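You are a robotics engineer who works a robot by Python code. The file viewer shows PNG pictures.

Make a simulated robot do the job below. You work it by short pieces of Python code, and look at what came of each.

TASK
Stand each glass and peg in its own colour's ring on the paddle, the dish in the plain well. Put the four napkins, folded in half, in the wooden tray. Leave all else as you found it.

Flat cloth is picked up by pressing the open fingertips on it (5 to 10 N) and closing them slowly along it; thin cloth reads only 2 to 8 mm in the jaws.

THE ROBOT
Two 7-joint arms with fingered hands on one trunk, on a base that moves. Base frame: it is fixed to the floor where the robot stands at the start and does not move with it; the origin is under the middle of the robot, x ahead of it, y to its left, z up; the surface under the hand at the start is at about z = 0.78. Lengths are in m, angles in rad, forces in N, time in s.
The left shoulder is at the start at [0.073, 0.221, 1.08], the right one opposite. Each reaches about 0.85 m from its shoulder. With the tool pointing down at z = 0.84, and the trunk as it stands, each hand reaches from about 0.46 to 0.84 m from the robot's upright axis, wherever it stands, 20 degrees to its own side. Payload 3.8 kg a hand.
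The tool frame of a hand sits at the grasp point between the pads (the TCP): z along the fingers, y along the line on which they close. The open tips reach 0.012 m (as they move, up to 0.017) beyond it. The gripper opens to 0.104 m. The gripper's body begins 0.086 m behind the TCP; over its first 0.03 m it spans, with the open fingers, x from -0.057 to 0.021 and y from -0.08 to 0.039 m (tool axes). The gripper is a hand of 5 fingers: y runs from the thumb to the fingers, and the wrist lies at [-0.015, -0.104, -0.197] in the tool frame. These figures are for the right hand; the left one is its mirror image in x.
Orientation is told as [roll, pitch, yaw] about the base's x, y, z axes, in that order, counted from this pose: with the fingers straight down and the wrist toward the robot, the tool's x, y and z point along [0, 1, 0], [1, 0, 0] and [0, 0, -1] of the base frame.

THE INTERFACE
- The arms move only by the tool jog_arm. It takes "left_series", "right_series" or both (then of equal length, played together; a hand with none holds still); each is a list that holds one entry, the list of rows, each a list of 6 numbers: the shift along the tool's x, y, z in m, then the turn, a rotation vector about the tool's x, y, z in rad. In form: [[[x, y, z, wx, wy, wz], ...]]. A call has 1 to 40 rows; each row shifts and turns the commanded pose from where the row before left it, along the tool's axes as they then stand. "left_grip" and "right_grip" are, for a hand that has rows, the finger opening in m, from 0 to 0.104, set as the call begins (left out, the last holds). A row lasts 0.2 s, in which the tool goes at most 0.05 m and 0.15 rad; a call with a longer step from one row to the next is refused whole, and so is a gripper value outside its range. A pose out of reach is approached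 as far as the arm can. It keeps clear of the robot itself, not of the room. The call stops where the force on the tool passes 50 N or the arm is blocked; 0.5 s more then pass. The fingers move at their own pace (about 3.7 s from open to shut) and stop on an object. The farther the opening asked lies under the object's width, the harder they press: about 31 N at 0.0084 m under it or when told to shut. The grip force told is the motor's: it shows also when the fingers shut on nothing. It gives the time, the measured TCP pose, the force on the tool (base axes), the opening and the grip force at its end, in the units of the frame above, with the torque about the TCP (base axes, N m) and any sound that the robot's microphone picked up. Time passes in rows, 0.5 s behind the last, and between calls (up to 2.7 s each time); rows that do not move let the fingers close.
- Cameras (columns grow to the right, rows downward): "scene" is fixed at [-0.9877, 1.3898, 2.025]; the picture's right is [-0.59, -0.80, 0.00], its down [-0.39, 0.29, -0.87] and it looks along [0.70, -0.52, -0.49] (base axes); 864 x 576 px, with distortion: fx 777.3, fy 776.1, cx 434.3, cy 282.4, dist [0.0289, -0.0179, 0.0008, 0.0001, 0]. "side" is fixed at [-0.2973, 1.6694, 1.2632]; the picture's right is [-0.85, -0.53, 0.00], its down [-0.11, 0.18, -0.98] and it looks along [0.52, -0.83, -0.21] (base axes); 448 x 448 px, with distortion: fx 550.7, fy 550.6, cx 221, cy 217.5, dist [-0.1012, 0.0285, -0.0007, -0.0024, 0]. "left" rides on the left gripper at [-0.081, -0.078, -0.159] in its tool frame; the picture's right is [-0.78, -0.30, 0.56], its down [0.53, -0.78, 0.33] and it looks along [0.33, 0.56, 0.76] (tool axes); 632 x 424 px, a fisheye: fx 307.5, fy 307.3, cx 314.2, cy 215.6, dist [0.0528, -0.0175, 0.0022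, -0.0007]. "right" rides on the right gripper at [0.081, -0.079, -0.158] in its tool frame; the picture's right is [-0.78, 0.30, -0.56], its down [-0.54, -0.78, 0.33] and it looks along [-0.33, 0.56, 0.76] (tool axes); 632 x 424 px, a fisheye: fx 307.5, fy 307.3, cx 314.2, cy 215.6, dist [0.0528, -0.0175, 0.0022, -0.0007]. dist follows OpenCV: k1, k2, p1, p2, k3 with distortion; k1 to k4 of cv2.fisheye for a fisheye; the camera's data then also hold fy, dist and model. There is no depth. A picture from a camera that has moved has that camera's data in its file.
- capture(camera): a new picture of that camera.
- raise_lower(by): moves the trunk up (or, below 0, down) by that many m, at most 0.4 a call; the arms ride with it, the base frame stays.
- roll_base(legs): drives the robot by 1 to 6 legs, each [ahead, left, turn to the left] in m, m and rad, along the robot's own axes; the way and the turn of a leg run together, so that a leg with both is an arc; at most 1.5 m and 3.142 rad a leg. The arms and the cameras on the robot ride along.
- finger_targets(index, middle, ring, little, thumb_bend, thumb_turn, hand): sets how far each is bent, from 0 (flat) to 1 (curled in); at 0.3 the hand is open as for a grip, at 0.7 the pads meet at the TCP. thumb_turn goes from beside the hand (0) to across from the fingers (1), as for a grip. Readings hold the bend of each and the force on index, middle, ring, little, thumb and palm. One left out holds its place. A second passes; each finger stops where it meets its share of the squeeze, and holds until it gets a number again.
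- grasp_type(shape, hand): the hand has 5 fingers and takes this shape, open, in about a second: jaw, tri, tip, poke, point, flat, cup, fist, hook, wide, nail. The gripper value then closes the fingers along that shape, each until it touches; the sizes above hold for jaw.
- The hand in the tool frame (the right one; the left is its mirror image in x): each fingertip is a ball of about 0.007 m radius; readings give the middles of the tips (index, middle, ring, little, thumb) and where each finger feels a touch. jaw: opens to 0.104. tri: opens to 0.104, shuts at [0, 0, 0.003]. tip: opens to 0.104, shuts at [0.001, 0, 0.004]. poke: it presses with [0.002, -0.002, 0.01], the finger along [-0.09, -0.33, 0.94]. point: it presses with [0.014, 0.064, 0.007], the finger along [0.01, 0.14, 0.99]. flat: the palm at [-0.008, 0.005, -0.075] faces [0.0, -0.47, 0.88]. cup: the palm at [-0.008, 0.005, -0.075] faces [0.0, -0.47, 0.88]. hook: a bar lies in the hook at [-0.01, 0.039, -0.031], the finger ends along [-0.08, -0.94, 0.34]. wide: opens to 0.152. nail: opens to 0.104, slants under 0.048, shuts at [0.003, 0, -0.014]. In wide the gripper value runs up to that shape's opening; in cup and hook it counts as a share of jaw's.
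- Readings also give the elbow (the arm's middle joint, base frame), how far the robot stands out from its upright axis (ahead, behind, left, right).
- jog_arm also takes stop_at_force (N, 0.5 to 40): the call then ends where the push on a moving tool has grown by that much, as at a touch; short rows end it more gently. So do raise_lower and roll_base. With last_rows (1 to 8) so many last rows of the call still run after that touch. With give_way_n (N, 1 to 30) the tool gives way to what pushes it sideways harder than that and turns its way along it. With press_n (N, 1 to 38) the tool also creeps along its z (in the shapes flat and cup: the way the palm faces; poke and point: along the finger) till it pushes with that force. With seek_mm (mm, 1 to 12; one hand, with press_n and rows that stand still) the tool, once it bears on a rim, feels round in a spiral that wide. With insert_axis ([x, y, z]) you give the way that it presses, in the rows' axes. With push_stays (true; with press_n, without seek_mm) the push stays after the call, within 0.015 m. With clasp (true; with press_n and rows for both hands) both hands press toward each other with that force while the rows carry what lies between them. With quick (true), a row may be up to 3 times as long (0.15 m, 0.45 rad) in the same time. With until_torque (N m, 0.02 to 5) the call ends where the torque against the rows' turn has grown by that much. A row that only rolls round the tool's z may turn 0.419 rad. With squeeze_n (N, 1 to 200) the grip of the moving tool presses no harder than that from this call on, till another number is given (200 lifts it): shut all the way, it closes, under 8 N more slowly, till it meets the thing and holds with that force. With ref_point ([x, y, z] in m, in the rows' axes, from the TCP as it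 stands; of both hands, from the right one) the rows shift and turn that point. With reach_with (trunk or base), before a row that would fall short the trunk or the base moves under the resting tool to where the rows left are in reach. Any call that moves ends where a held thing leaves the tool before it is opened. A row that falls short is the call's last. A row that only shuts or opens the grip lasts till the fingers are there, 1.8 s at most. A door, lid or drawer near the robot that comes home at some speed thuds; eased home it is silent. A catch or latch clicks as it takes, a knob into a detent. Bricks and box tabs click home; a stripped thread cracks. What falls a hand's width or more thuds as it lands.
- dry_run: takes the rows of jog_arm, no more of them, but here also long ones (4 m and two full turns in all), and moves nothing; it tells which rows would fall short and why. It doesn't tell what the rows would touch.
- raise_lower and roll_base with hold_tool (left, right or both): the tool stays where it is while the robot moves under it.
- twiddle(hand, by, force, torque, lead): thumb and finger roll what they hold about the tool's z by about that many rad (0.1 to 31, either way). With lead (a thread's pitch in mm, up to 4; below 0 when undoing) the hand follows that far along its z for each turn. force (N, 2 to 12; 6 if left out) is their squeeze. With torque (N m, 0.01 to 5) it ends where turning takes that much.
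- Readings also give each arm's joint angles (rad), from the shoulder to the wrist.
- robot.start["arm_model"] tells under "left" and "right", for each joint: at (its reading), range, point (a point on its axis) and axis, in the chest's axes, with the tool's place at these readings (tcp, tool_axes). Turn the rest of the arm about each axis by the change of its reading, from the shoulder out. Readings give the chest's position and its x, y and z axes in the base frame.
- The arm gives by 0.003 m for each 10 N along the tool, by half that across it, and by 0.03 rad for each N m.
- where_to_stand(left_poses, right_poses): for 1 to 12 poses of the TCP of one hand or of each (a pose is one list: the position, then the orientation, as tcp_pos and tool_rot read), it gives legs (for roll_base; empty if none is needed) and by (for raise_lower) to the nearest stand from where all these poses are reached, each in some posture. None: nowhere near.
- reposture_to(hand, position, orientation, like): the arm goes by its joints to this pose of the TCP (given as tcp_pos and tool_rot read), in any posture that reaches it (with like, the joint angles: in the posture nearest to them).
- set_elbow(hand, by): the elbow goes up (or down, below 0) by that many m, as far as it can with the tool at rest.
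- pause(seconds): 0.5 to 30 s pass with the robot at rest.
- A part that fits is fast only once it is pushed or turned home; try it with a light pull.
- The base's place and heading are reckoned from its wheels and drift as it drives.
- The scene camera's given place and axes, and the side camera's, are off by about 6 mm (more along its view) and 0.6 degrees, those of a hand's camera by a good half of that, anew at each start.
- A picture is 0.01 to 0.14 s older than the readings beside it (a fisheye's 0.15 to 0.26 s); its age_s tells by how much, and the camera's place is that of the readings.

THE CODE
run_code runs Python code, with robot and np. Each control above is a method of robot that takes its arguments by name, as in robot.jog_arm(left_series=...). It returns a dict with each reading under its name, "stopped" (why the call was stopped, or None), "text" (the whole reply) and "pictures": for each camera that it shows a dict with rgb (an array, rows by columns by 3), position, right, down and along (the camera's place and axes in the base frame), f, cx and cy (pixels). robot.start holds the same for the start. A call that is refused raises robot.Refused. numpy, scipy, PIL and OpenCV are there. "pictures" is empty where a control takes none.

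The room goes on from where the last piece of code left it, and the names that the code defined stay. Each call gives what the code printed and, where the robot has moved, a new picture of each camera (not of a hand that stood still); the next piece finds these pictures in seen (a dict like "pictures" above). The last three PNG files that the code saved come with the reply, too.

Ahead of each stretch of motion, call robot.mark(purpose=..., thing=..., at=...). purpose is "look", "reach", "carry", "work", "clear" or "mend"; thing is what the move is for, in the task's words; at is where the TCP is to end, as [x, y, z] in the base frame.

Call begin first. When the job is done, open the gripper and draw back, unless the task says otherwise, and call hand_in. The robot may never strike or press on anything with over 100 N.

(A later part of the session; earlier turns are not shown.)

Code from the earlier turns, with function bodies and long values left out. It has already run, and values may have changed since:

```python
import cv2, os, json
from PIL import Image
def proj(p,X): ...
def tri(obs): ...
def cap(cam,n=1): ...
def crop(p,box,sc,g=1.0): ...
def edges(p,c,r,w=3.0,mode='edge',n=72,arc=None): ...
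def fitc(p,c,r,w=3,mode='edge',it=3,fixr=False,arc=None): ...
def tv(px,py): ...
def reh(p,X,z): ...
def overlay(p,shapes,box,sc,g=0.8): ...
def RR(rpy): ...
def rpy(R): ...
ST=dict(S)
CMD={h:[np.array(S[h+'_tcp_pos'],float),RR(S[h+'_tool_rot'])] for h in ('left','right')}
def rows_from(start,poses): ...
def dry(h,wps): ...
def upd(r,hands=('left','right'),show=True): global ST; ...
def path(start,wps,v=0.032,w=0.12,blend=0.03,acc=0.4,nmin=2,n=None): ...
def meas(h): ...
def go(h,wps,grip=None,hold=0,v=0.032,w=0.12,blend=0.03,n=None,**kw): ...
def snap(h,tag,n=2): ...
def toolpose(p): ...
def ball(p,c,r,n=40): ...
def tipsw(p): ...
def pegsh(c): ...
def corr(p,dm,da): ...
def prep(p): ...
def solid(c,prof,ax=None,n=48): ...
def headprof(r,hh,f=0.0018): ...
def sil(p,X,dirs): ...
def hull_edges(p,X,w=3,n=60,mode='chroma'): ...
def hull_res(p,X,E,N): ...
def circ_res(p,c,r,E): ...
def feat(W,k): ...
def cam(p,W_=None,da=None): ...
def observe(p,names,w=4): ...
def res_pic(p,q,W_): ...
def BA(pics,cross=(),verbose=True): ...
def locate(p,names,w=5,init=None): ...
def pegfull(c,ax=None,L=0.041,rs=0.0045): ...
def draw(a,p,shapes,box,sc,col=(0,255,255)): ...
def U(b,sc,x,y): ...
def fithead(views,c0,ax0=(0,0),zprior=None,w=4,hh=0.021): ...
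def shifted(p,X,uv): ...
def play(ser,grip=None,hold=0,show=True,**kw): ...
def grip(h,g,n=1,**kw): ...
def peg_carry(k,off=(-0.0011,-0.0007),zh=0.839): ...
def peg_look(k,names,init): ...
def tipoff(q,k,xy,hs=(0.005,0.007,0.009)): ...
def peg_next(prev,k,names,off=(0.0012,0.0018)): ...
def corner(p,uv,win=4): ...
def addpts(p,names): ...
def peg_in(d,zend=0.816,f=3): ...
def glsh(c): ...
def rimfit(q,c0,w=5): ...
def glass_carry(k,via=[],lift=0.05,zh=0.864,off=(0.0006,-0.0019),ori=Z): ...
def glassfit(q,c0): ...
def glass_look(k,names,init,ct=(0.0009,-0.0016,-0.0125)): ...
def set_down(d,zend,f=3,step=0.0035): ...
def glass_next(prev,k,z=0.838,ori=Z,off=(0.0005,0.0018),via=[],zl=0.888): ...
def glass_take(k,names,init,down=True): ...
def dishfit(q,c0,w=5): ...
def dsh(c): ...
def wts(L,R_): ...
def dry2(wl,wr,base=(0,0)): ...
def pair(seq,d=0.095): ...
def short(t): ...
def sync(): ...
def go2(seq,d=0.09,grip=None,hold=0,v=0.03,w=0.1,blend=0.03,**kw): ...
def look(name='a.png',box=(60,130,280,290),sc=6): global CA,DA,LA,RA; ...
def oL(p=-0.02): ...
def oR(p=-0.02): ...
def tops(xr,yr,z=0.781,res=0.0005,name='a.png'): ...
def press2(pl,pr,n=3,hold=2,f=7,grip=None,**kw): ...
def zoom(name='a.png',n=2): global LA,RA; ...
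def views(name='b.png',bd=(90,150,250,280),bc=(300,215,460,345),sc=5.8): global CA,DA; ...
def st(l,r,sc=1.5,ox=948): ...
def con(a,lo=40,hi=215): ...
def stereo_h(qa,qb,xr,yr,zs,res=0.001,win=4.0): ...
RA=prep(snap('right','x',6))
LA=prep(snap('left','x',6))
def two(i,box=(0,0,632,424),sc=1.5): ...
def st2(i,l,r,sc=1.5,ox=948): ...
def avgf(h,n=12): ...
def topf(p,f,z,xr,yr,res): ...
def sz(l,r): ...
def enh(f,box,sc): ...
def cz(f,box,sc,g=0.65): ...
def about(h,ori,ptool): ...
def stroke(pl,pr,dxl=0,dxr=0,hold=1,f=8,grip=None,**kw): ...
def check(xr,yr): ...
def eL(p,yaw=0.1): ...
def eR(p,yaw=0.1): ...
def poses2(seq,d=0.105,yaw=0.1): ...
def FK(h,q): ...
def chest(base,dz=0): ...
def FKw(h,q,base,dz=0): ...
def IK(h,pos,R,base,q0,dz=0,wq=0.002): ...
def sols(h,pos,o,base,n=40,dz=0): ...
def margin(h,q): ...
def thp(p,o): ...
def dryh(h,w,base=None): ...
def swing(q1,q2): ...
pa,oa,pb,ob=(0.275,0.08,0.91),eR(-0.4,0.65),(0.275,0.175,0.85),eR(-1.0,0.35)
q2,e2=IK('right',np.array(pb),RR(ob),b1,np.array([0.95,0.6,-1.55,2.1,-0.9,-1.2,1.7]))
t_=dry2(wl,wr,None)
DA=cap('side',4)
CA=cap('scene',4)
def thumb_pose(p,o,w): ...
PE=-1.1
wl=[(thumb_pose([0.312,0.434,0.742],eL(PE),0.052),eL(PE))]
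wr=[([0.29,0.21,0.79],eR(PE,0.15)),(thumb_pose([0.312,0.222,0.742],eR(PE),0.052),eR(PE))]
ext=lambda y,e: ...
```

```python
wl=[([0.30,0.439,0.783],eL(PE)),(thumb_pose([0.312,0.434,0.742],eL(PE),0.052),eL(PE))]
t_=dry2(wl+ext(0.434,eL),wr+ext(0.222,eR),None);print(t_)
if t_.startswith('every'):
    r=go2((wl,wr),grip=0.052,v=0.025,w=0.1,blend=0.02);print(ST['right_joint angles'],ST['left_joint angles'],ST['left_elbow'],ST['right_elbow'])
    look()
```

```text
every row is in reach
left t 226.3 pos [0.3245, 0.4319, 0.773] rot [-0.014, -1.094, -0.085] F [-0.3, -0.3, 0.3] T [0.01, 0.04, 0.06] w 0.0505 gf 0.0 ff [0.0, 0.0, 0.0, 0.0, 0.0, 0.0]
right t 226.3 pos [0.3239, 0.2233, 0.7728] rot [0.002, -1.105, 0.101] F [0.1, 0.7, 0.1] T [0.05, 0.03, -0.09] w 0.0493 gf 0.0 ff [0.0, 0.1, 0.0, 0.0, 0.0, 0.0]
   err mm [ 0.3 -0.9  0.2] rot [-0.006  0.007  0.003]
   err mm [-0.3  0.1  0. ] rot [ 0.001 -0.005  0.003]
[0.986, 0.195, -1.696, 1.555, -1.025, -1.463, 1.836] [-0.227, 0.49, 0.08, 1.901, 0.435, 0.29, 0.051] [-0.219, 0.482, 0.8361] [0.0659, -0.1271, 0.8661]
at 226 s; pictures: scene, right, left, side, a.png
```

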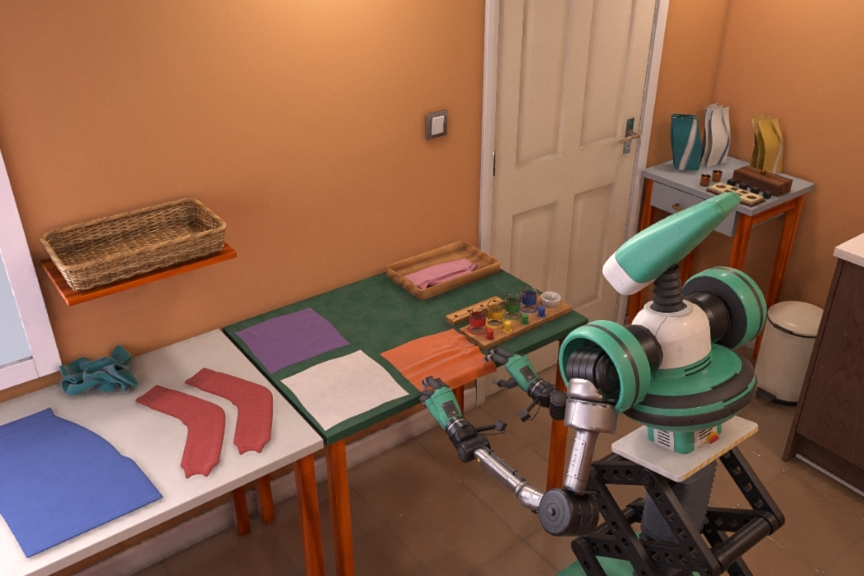

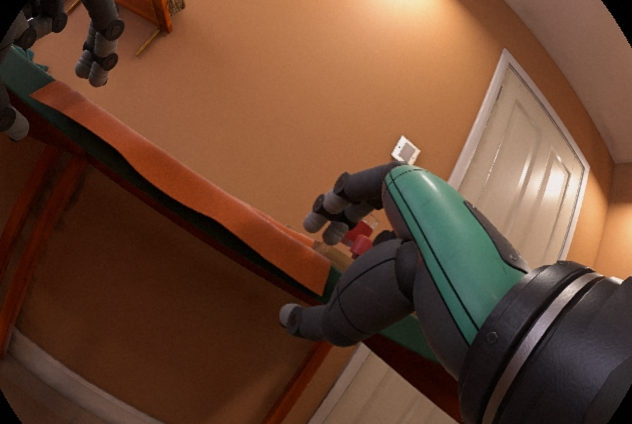

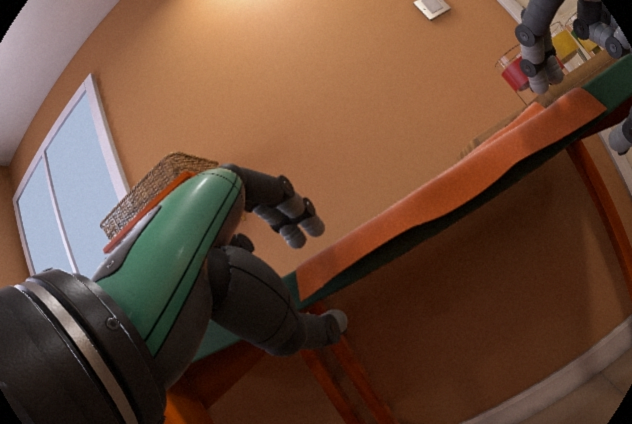

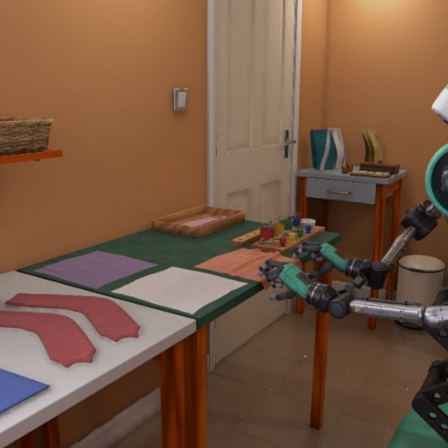

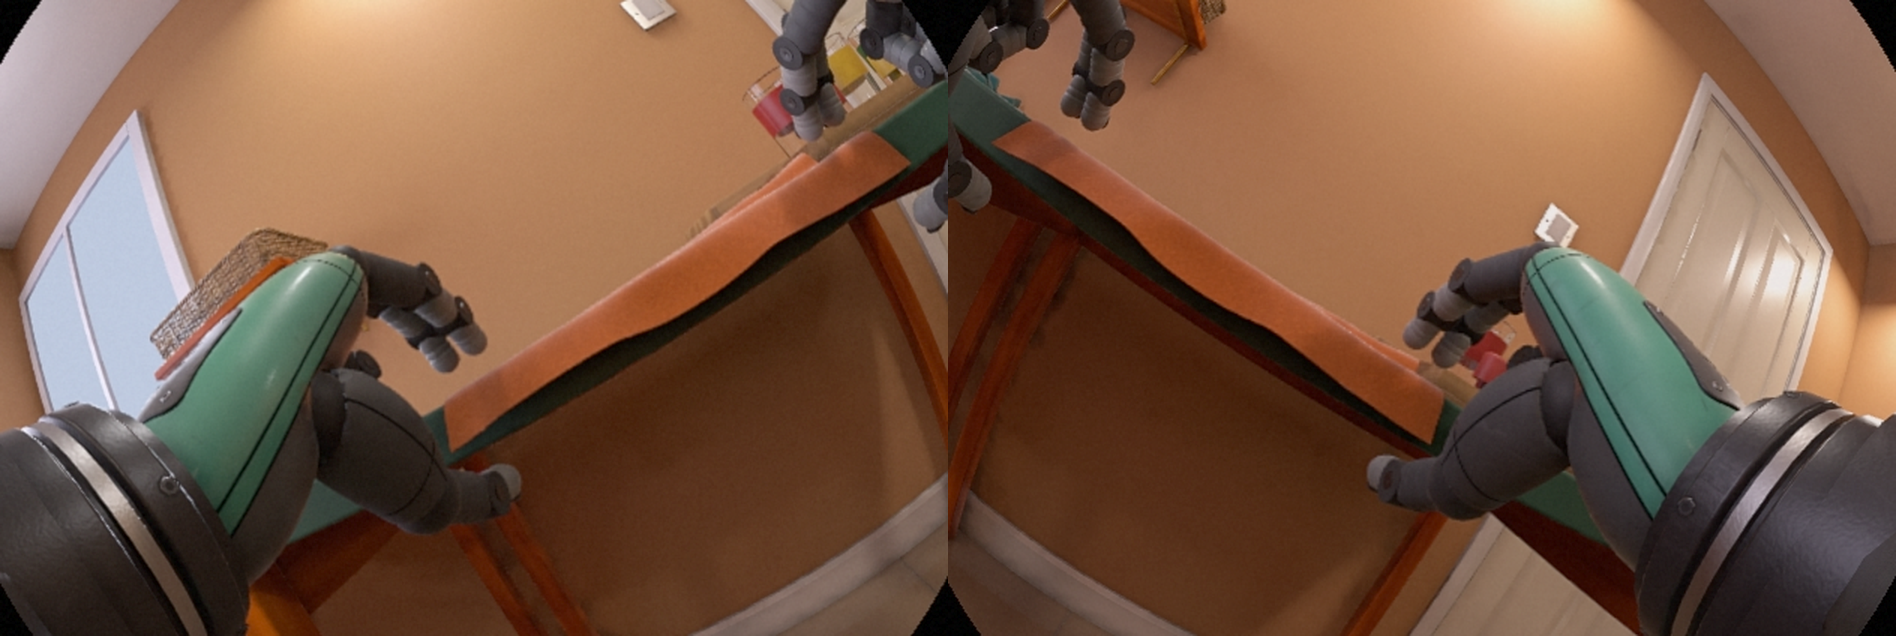

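```python
for n_,l,r_ in (('Lc',(451,452),(993,143)),('Rc',(911,165),(1430,445)),('Le',(443,405),(1030,121)),('Re',(871,130),(1444,393))):
    q_=st(l,r_);print(n_,np.round(q_[0],4),q_[1])
def tipw(h,i): return np.array(ST[h+'_tcp_pos'])+RR(ST[h+'_tool_rot'])@np.array(ST[h+'_fingertips'][i])
def ov(p_,box,sc,pts=(),lines=(),g=0.7):
    a=crop(p_,box,sc,g).copy();c=cam(p_)
    f=lambda X:((proj(c,np.array(X,float))-[box[0],box[1]]+.5)*sc-.5)
    for X in pts: cv2.circle(a,tuple(int(v) for v in f(X)),4,(0,255,255),-1)
    for A,B in lines: cv2.polylines(a,[f(np.linspace(A,B,60)).astype(np.int32)],False,(255,255,0),1)
    return a
pts=[tipw(h,i) for h in ('left','right') for i in (0,1,4)];print(np.round(pts,4))
lines=[([0.3455,0.1,z],[0.3455,0.55,z]) for z in (0.779,0.754)]
Image.fromarray(np.hstack([ov(LA,(260,200,400,350),6.5,pts,lines),ov(RA,(0,30,140,180),6.5,pts,lines)])).save('a.png')
Image.fromarray(np.hstack([ov(LA,(492,30,632,180),6.5,pts,lines),ov(RA,(240,200,380,350),6.5,pts,lines)])).save('b.png')
```

```text
Lc [0.3301 0.452  0.7618] [array([-1.2, -2.7]), array([-1.9,  2.1])]
Rc [0.3263 0.207  0.758 ] [array([-1.8, -3.4]), array([-2.2,  3.1])]
Le [0.34   0.4479 0.781 ] [array([-0.7, -1.4]), array([-1. ,  1.2])]
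Re [0.3305 0.2126 0.7808] [array([-1.8, -3.5]), array([-2.4,  3.1])]
[[0.3424 0.4217 0.8008]
 [0.3442 0.4392 0.8006]
 [0.3115 0.4336 0.7411]
 [0.3415 0.2337 0.8005]
 [0.3429 0.2168 0.8002]
 [0.3121 0.223  0.7419]]
at 226 s; pictures: a.png, b.png
```

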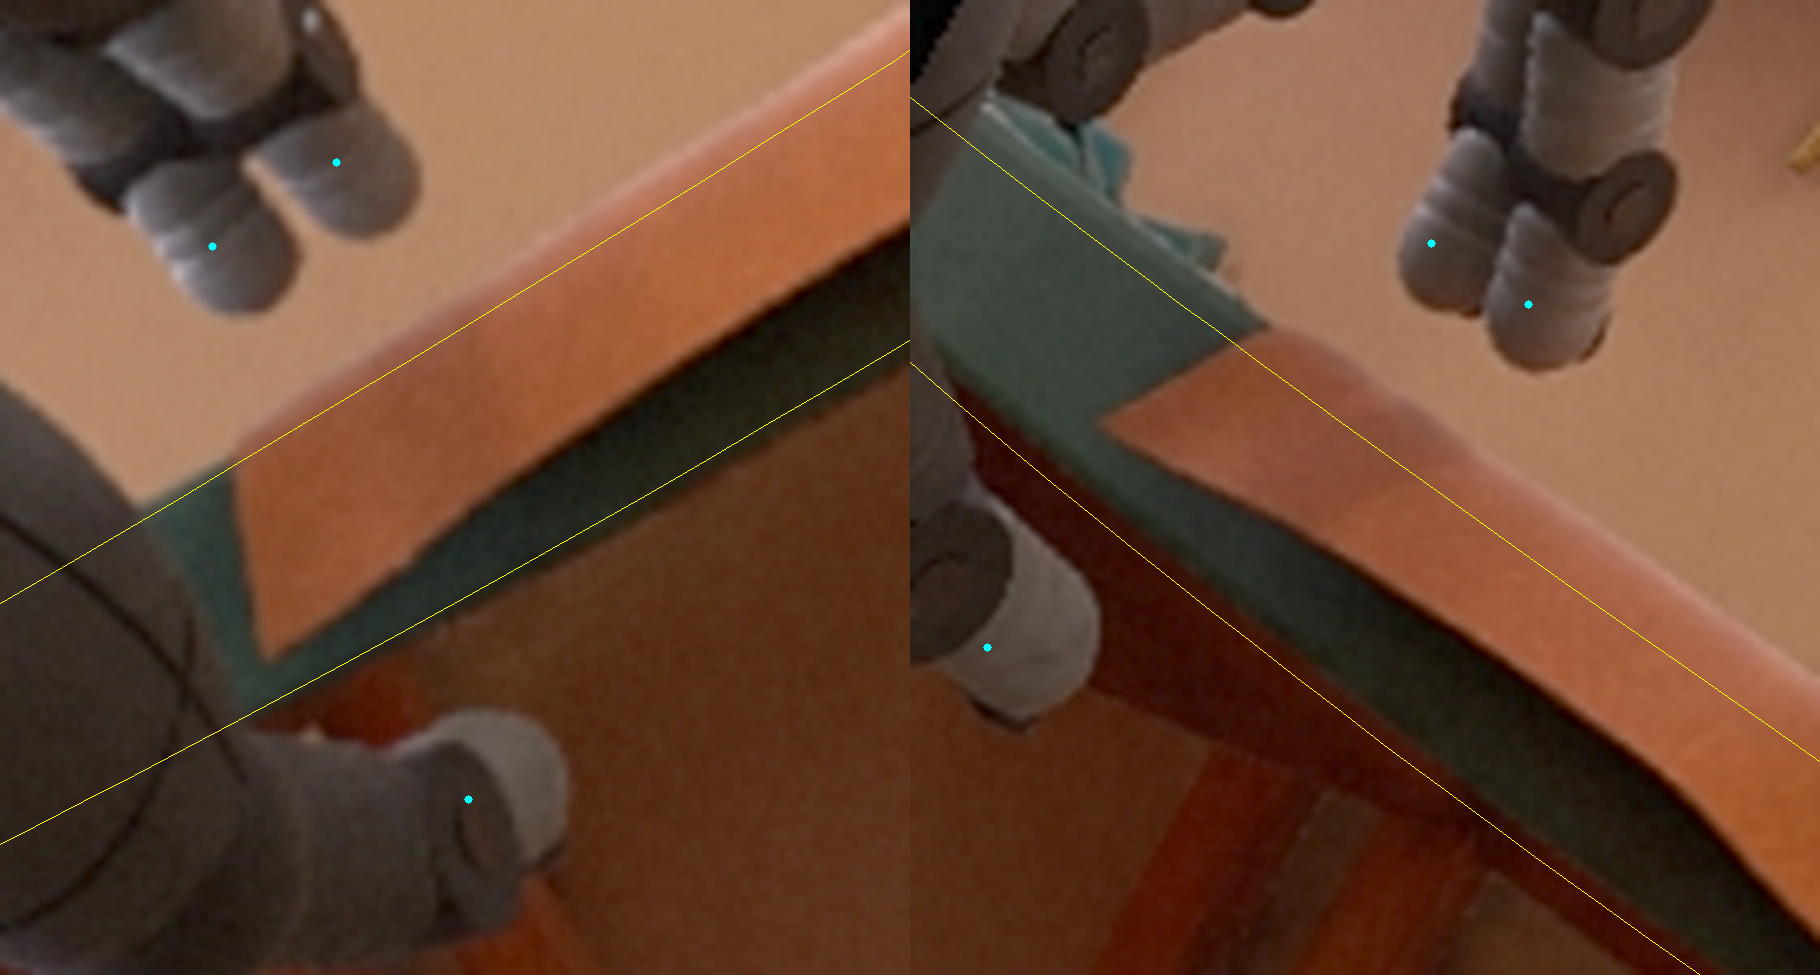

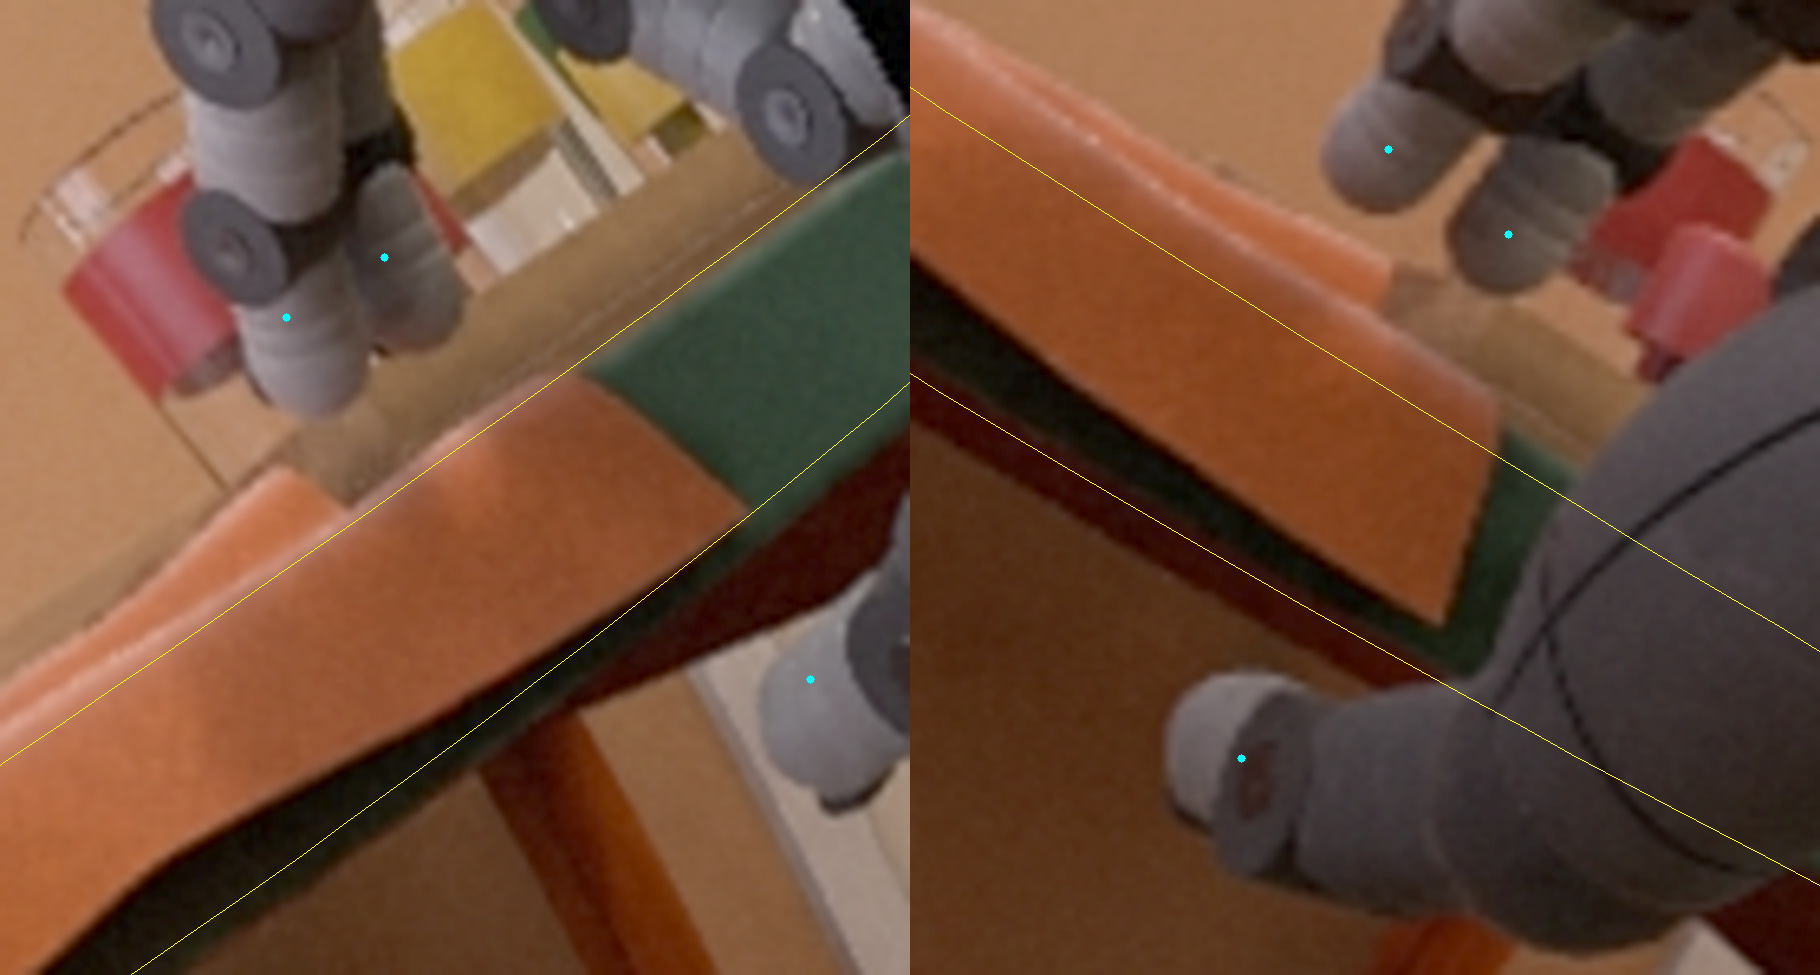

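```python
def sb(l,r_,bl,br,sc=6.5,ox=910):
    return tri([(cam(LA),(np.array(l)+.5)/sc-.5+bl),(cam(RA),(np.array(r_)-[ox,0]+.5)/sc-.5+br)])
for h,bl,br,tp,cn in (('left',(260,200),(0,30),[((362,182),(1545,314)),((241,258),(1452,258)),((500,775),(1035,640))],((268,662),(1100,426))),('right',(492,30),(240,200),[((312,362),(1383,153)),((413,298),(1507,235)),((822,722),(1233,742))],((748,513),(1442,626)))):
    off=[]
    for i,(l,r_) in zip((0,1,4),tp):
        q_=sb(l,r_,bl,br);off.append(tipw(h,i)-q_[0]);print(h,i,np.round(q_[0],4),np.round(off[-1],4),q_[1])
    q_=sb(*cn,bl,br);print('corner',np.round(q_[0],4),'corrected',np.round(q_[0]+np.mean(off,0),4))
```

```text
left 0 [0.3458 0.4213 0.7997] [-0.0034  0.0004  0.0011] [array([-1.2, -2.2]), array([-1.5,  1.9])]
left 1 [0.3481 0.4383 0.7997] [-0.0039  0.0009  0.0009] [array([-0.9, -1.7]), array([-1.2,  1.5])]
left 4 [0.3128 0.43   0.743 ] [-0.0014  0.0036 -0.0019] [array([-0.9, -2.2]), array([-1.5,  1.7])]
corner [0.3278 0.4508 0.7616] corrected [0.3249 0.4525 0.7616]
right 0 [0.3406 0.2346 0.7974] [ 0.0009 -0.0009  0.0031] [array([-1.7, -3.1]), array([-2.2,  2.7])]
right 1 [0.3404 0.2182 0.7972] [ 0.0025 -0.0014  0.003 ] [array([-1.7, -3.3]), array([-2.3,  2.8])]
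right 4 [0.3116 0.2249 0.7406] [ 0.0005 -0.0019  0.0013] [array([-1.9, -3.4]), array([-2.2,  3.2])]
corner [0.3257 0.2073 0.7587] corrected [0.327  0.2059 0.7612]
at 226 s; pictures: none, as the robot has not moved
```

```python
robot.mark(purpose='reach',thing='orange napkin',at=[0.333,0.328,0.786])
def scoop(y,e,xe):
    return [(thumb_pose(p_,e(PE),0.05),e(PE)) for p_ in ([xe-0.006,y,0.744],[xe-0.008,y,0.757],[xe-0.011,y,0.768],[xe-0.012,y,0.777])]
r=go2((scoop(0.434,eL,0.342),scoop(0.224,eR,0.343)),v=0.008,blend=0.005)
def near():
    look();
    Image.fromarray(np.hstack([crop(LA,(260,190,400,350),6.5,0.7),crop(RA,(0,20,140,180),6.5,0.7)])).save('b.png')
    Image.fromarray(np.hstack([crop(LA,(492,20,632,180),6.5,0.7),crop(RA,(240,190,380,350),6.5,0.7)])).save('c.png')
near()
```

```text
left t 228.8 pos [0.3423, 0.4324, 0.807] rot [-0.014, -1.094, -0.085] F [0.1, -0.1, 0.3] T [0.01, 0.05, 0.02] w 0.051 gf 0.0 ff [0.0, 0.0, 0.0, 0.1, 0.0, 0.1]
right t 228.8 pos [0.3424, 0.2255, 0.8072] rot [0.002, -1.105, 0.103] F [-0.5, 0.9, 0.0] T [0.05, 0.01, -0.14] w 0.0502 gf 0.0 ff [0.0, 0.1, 0.0, 0.0, 0.0, 0.0]
   err mm [ 0.5 -0.4  0.1] rot [-0.006  0.007  0.003]
   err mm [-0.4  0.3  0.3] rot [ 0.001 -0.005  0.005]
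at 229 s; pictures: scene, right, left, side, a.png, b.png, c.png
```

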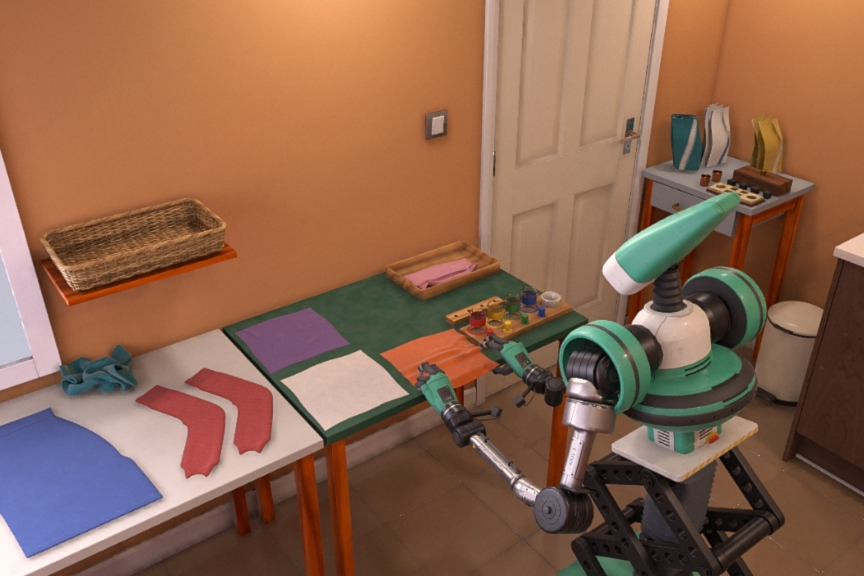

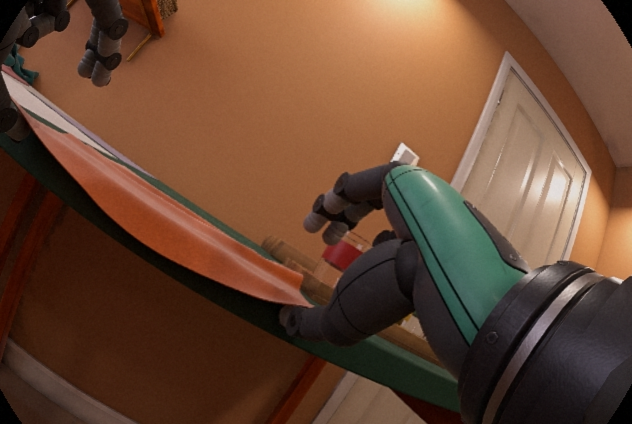

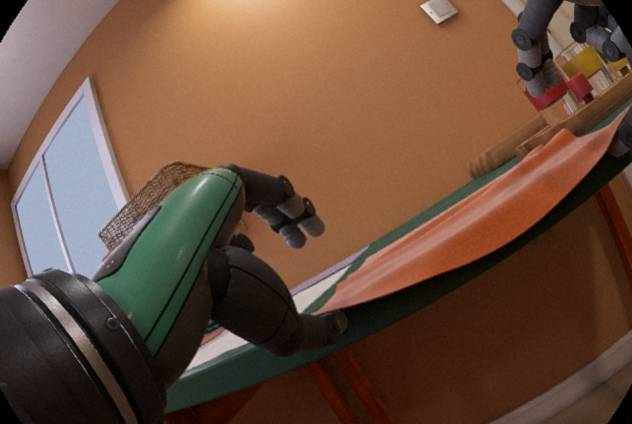

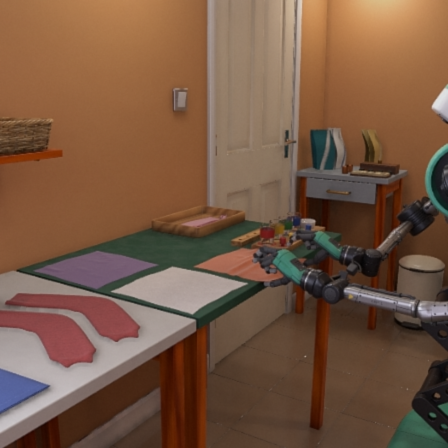

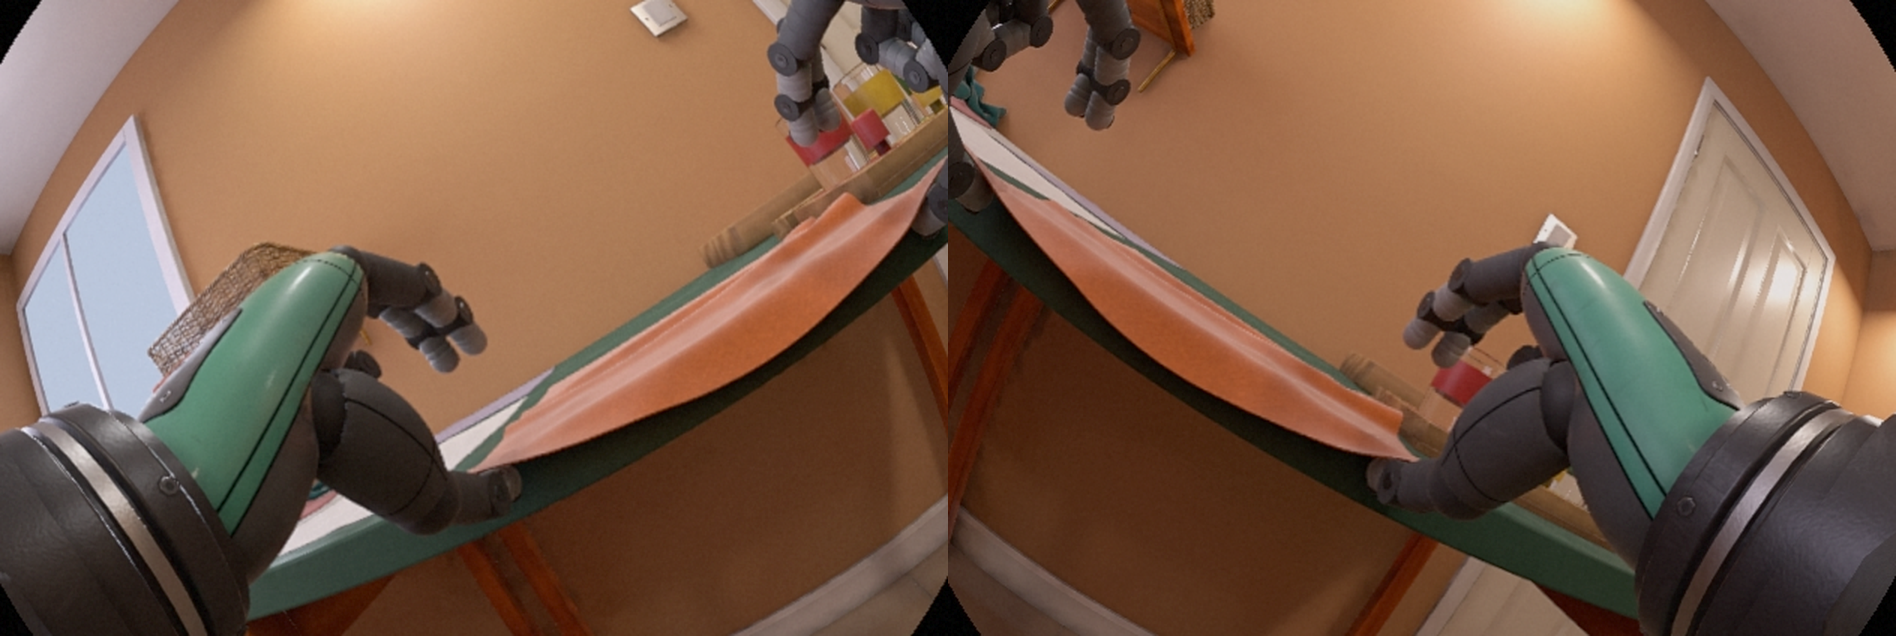

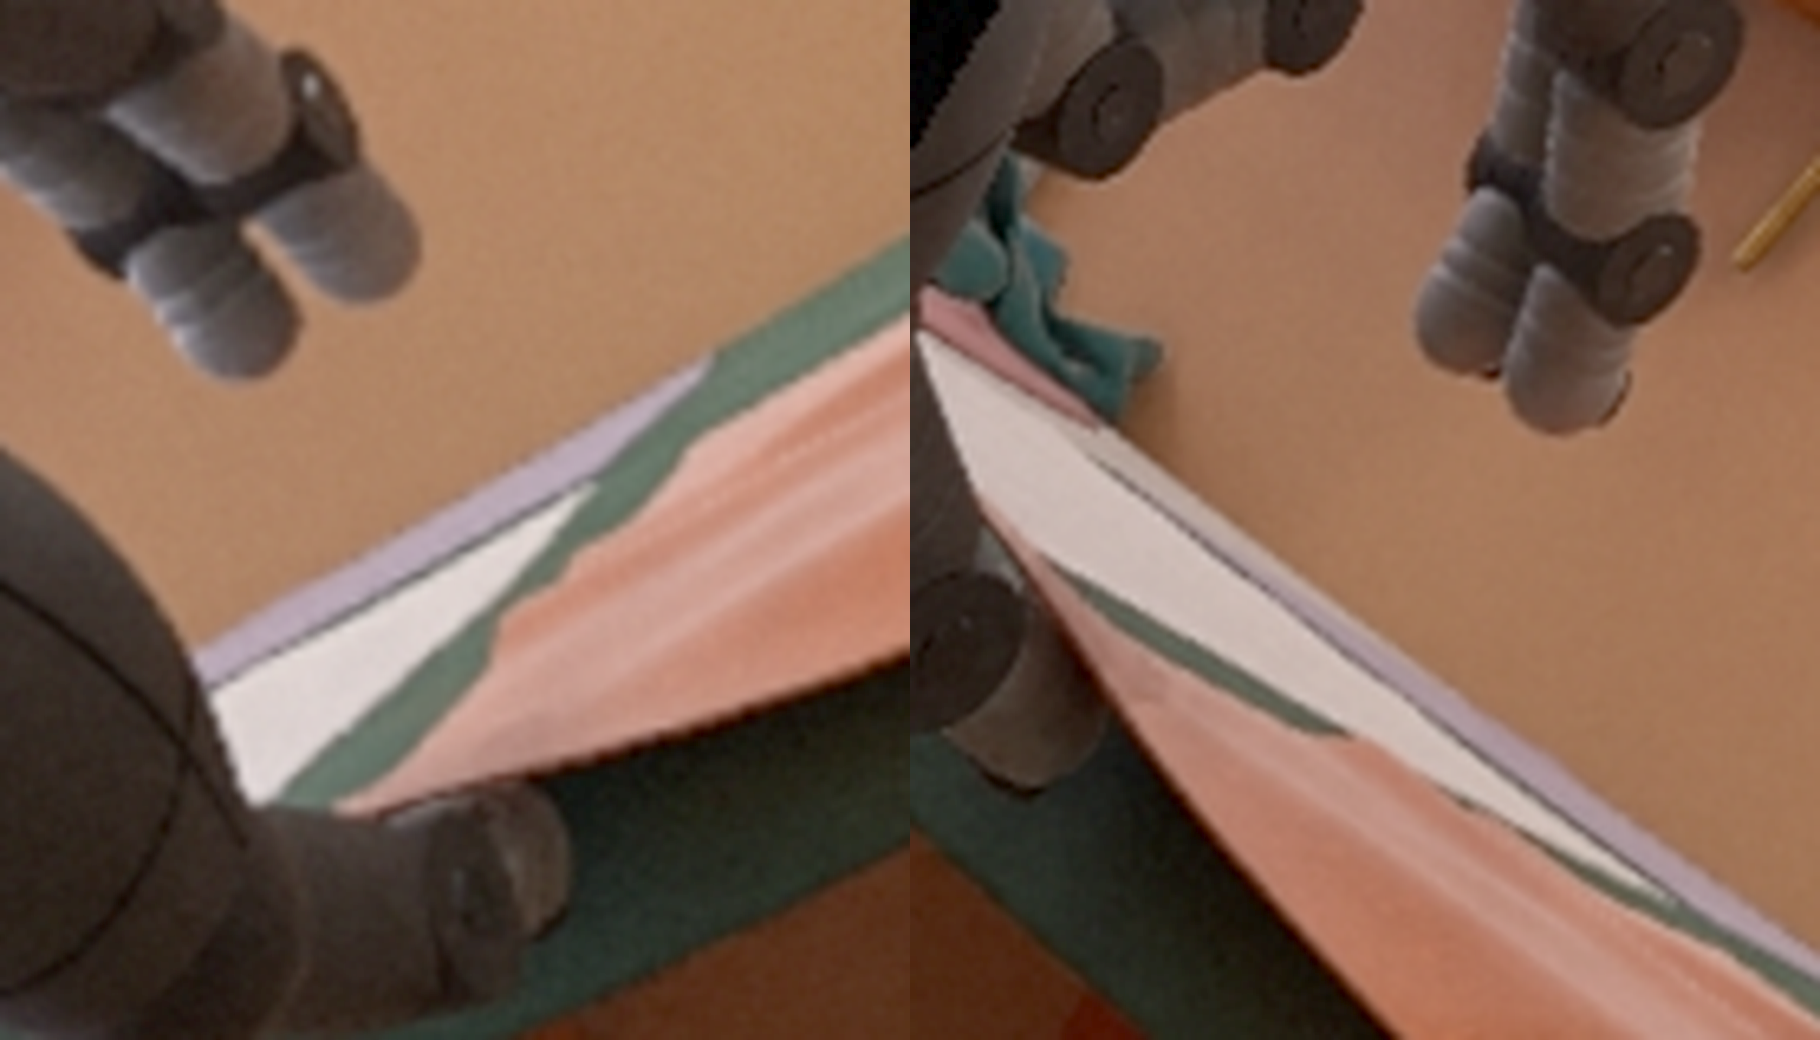

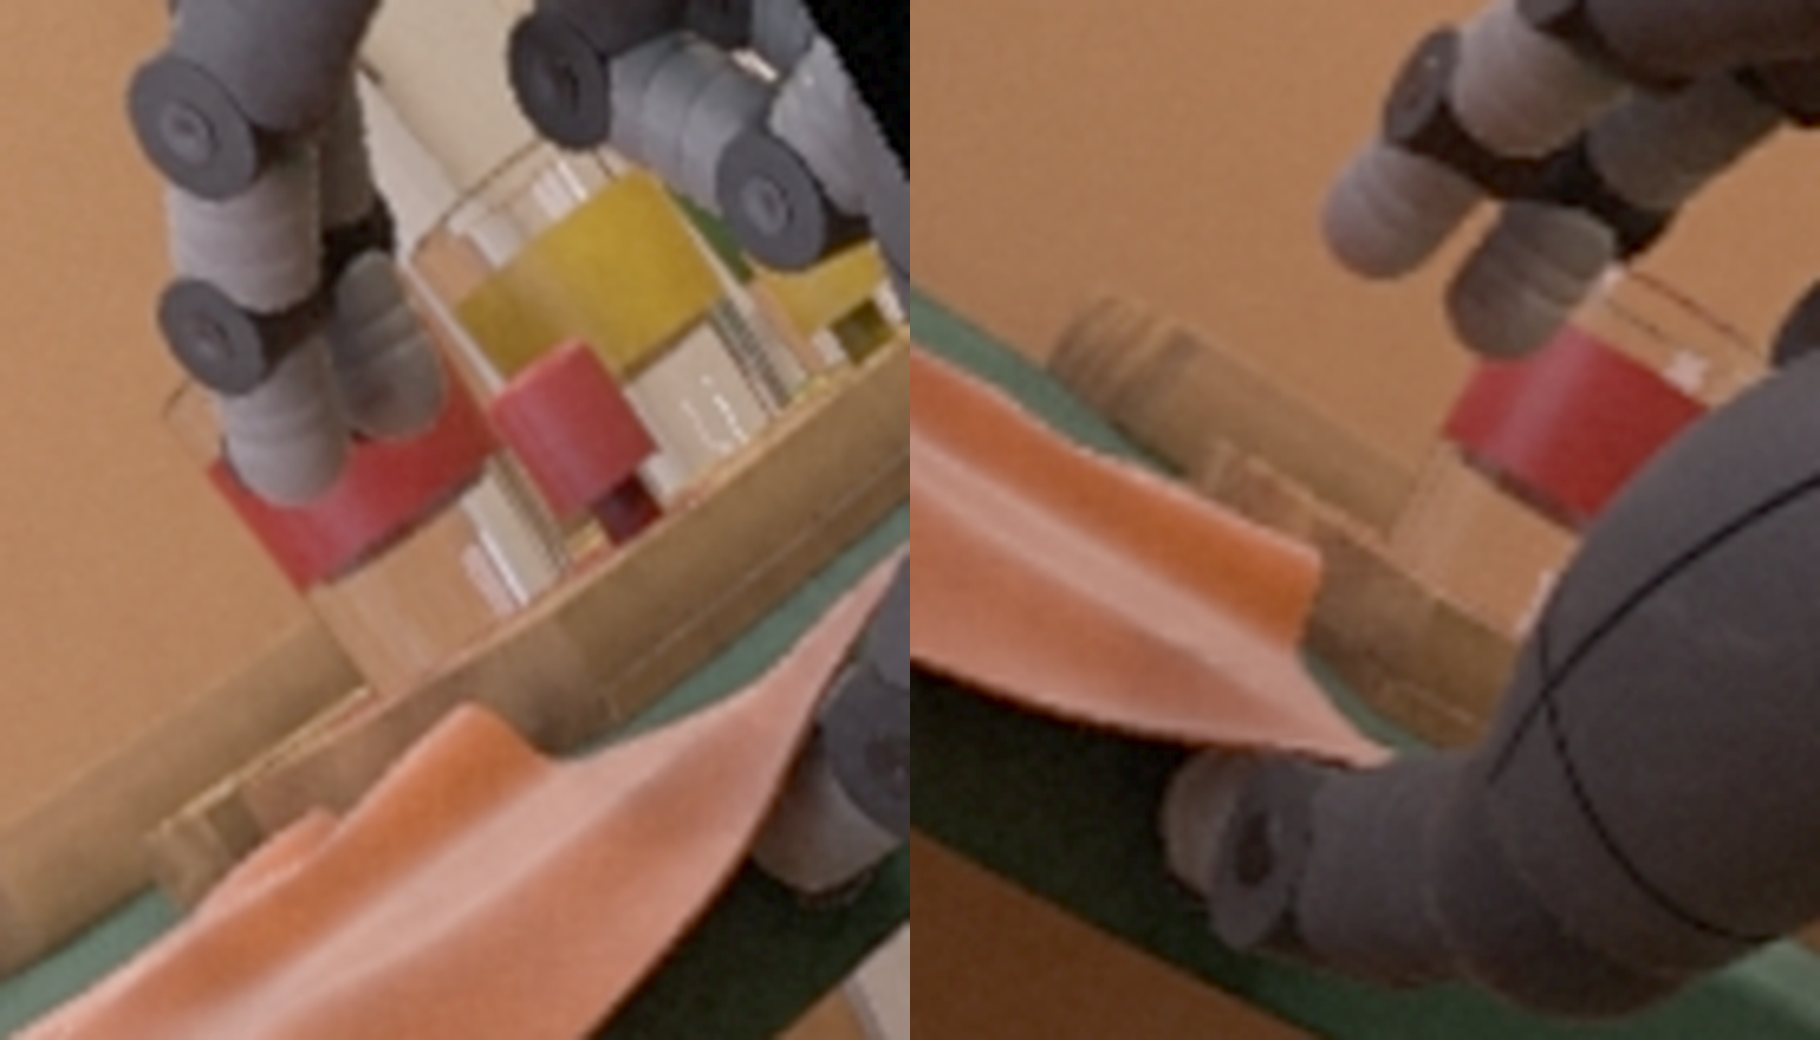

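```python
def close_on_thumb(d=0.0225,n=8,hold=3):
    ser={h:[(CMD[h][0]-CMD[h][1][:,1]*d*(i+1)/n,CMD[h][1]) for i in range(n)] for h in ('left','right')}
    r=play(ser,0.0,hold)
    for h in ('left','right'): print('  ',h,'tips',[r[h+'_fingertips'][i] for i in (0,1,4)],r.get(h+'_touch'))
    return r
r=close_on_thumb();near()
```

```text
left t 231.4 pos [0.3312, 0.4338, 0.7887] rot [-0.01, -1.098, -0.087] F [0.1, 0.9, 2.7] T [0.02, -0.05, 0.0] w 0.0 gf 3.4 ff [0.0, 0.0, 0.0, 0.0, 0.0, 0.0]
right t 231.4 pos [0.3316, 0.2238, 0.7878] rot [0.002, -1.105, 0.103] F [0.2, 1.1, 2.0] T [0.05, -0.02, -0.1] w 0.0 gf 19.9 ff [0.0, 0.0, 0.0, 0.2, 0.4, 0.0]
   err mm [-0.4 -0.   1.9] rot [-0.004  0.002  0.004]
   err mm [-1.  -0.4  1. ] rot [ 0.001 -0.005  0.005]
   left tips [[-0.0101, 0.003, 0.0039], [0.0082, 0.0026, 0.0065], [0.0007, -0.0104, 0.0051]] None
   right tips [[0.0089, 0.0053, 0.0049], [-0.0057, 0.0072, 0.0063], [0.0007, -0.0061, 0.0054]] [None, None, None, None, [-0.0001, -0.0021, 0.0112]]
at 232 s; pictures: scene, right, left, side, a.png, b.png, c.png
```

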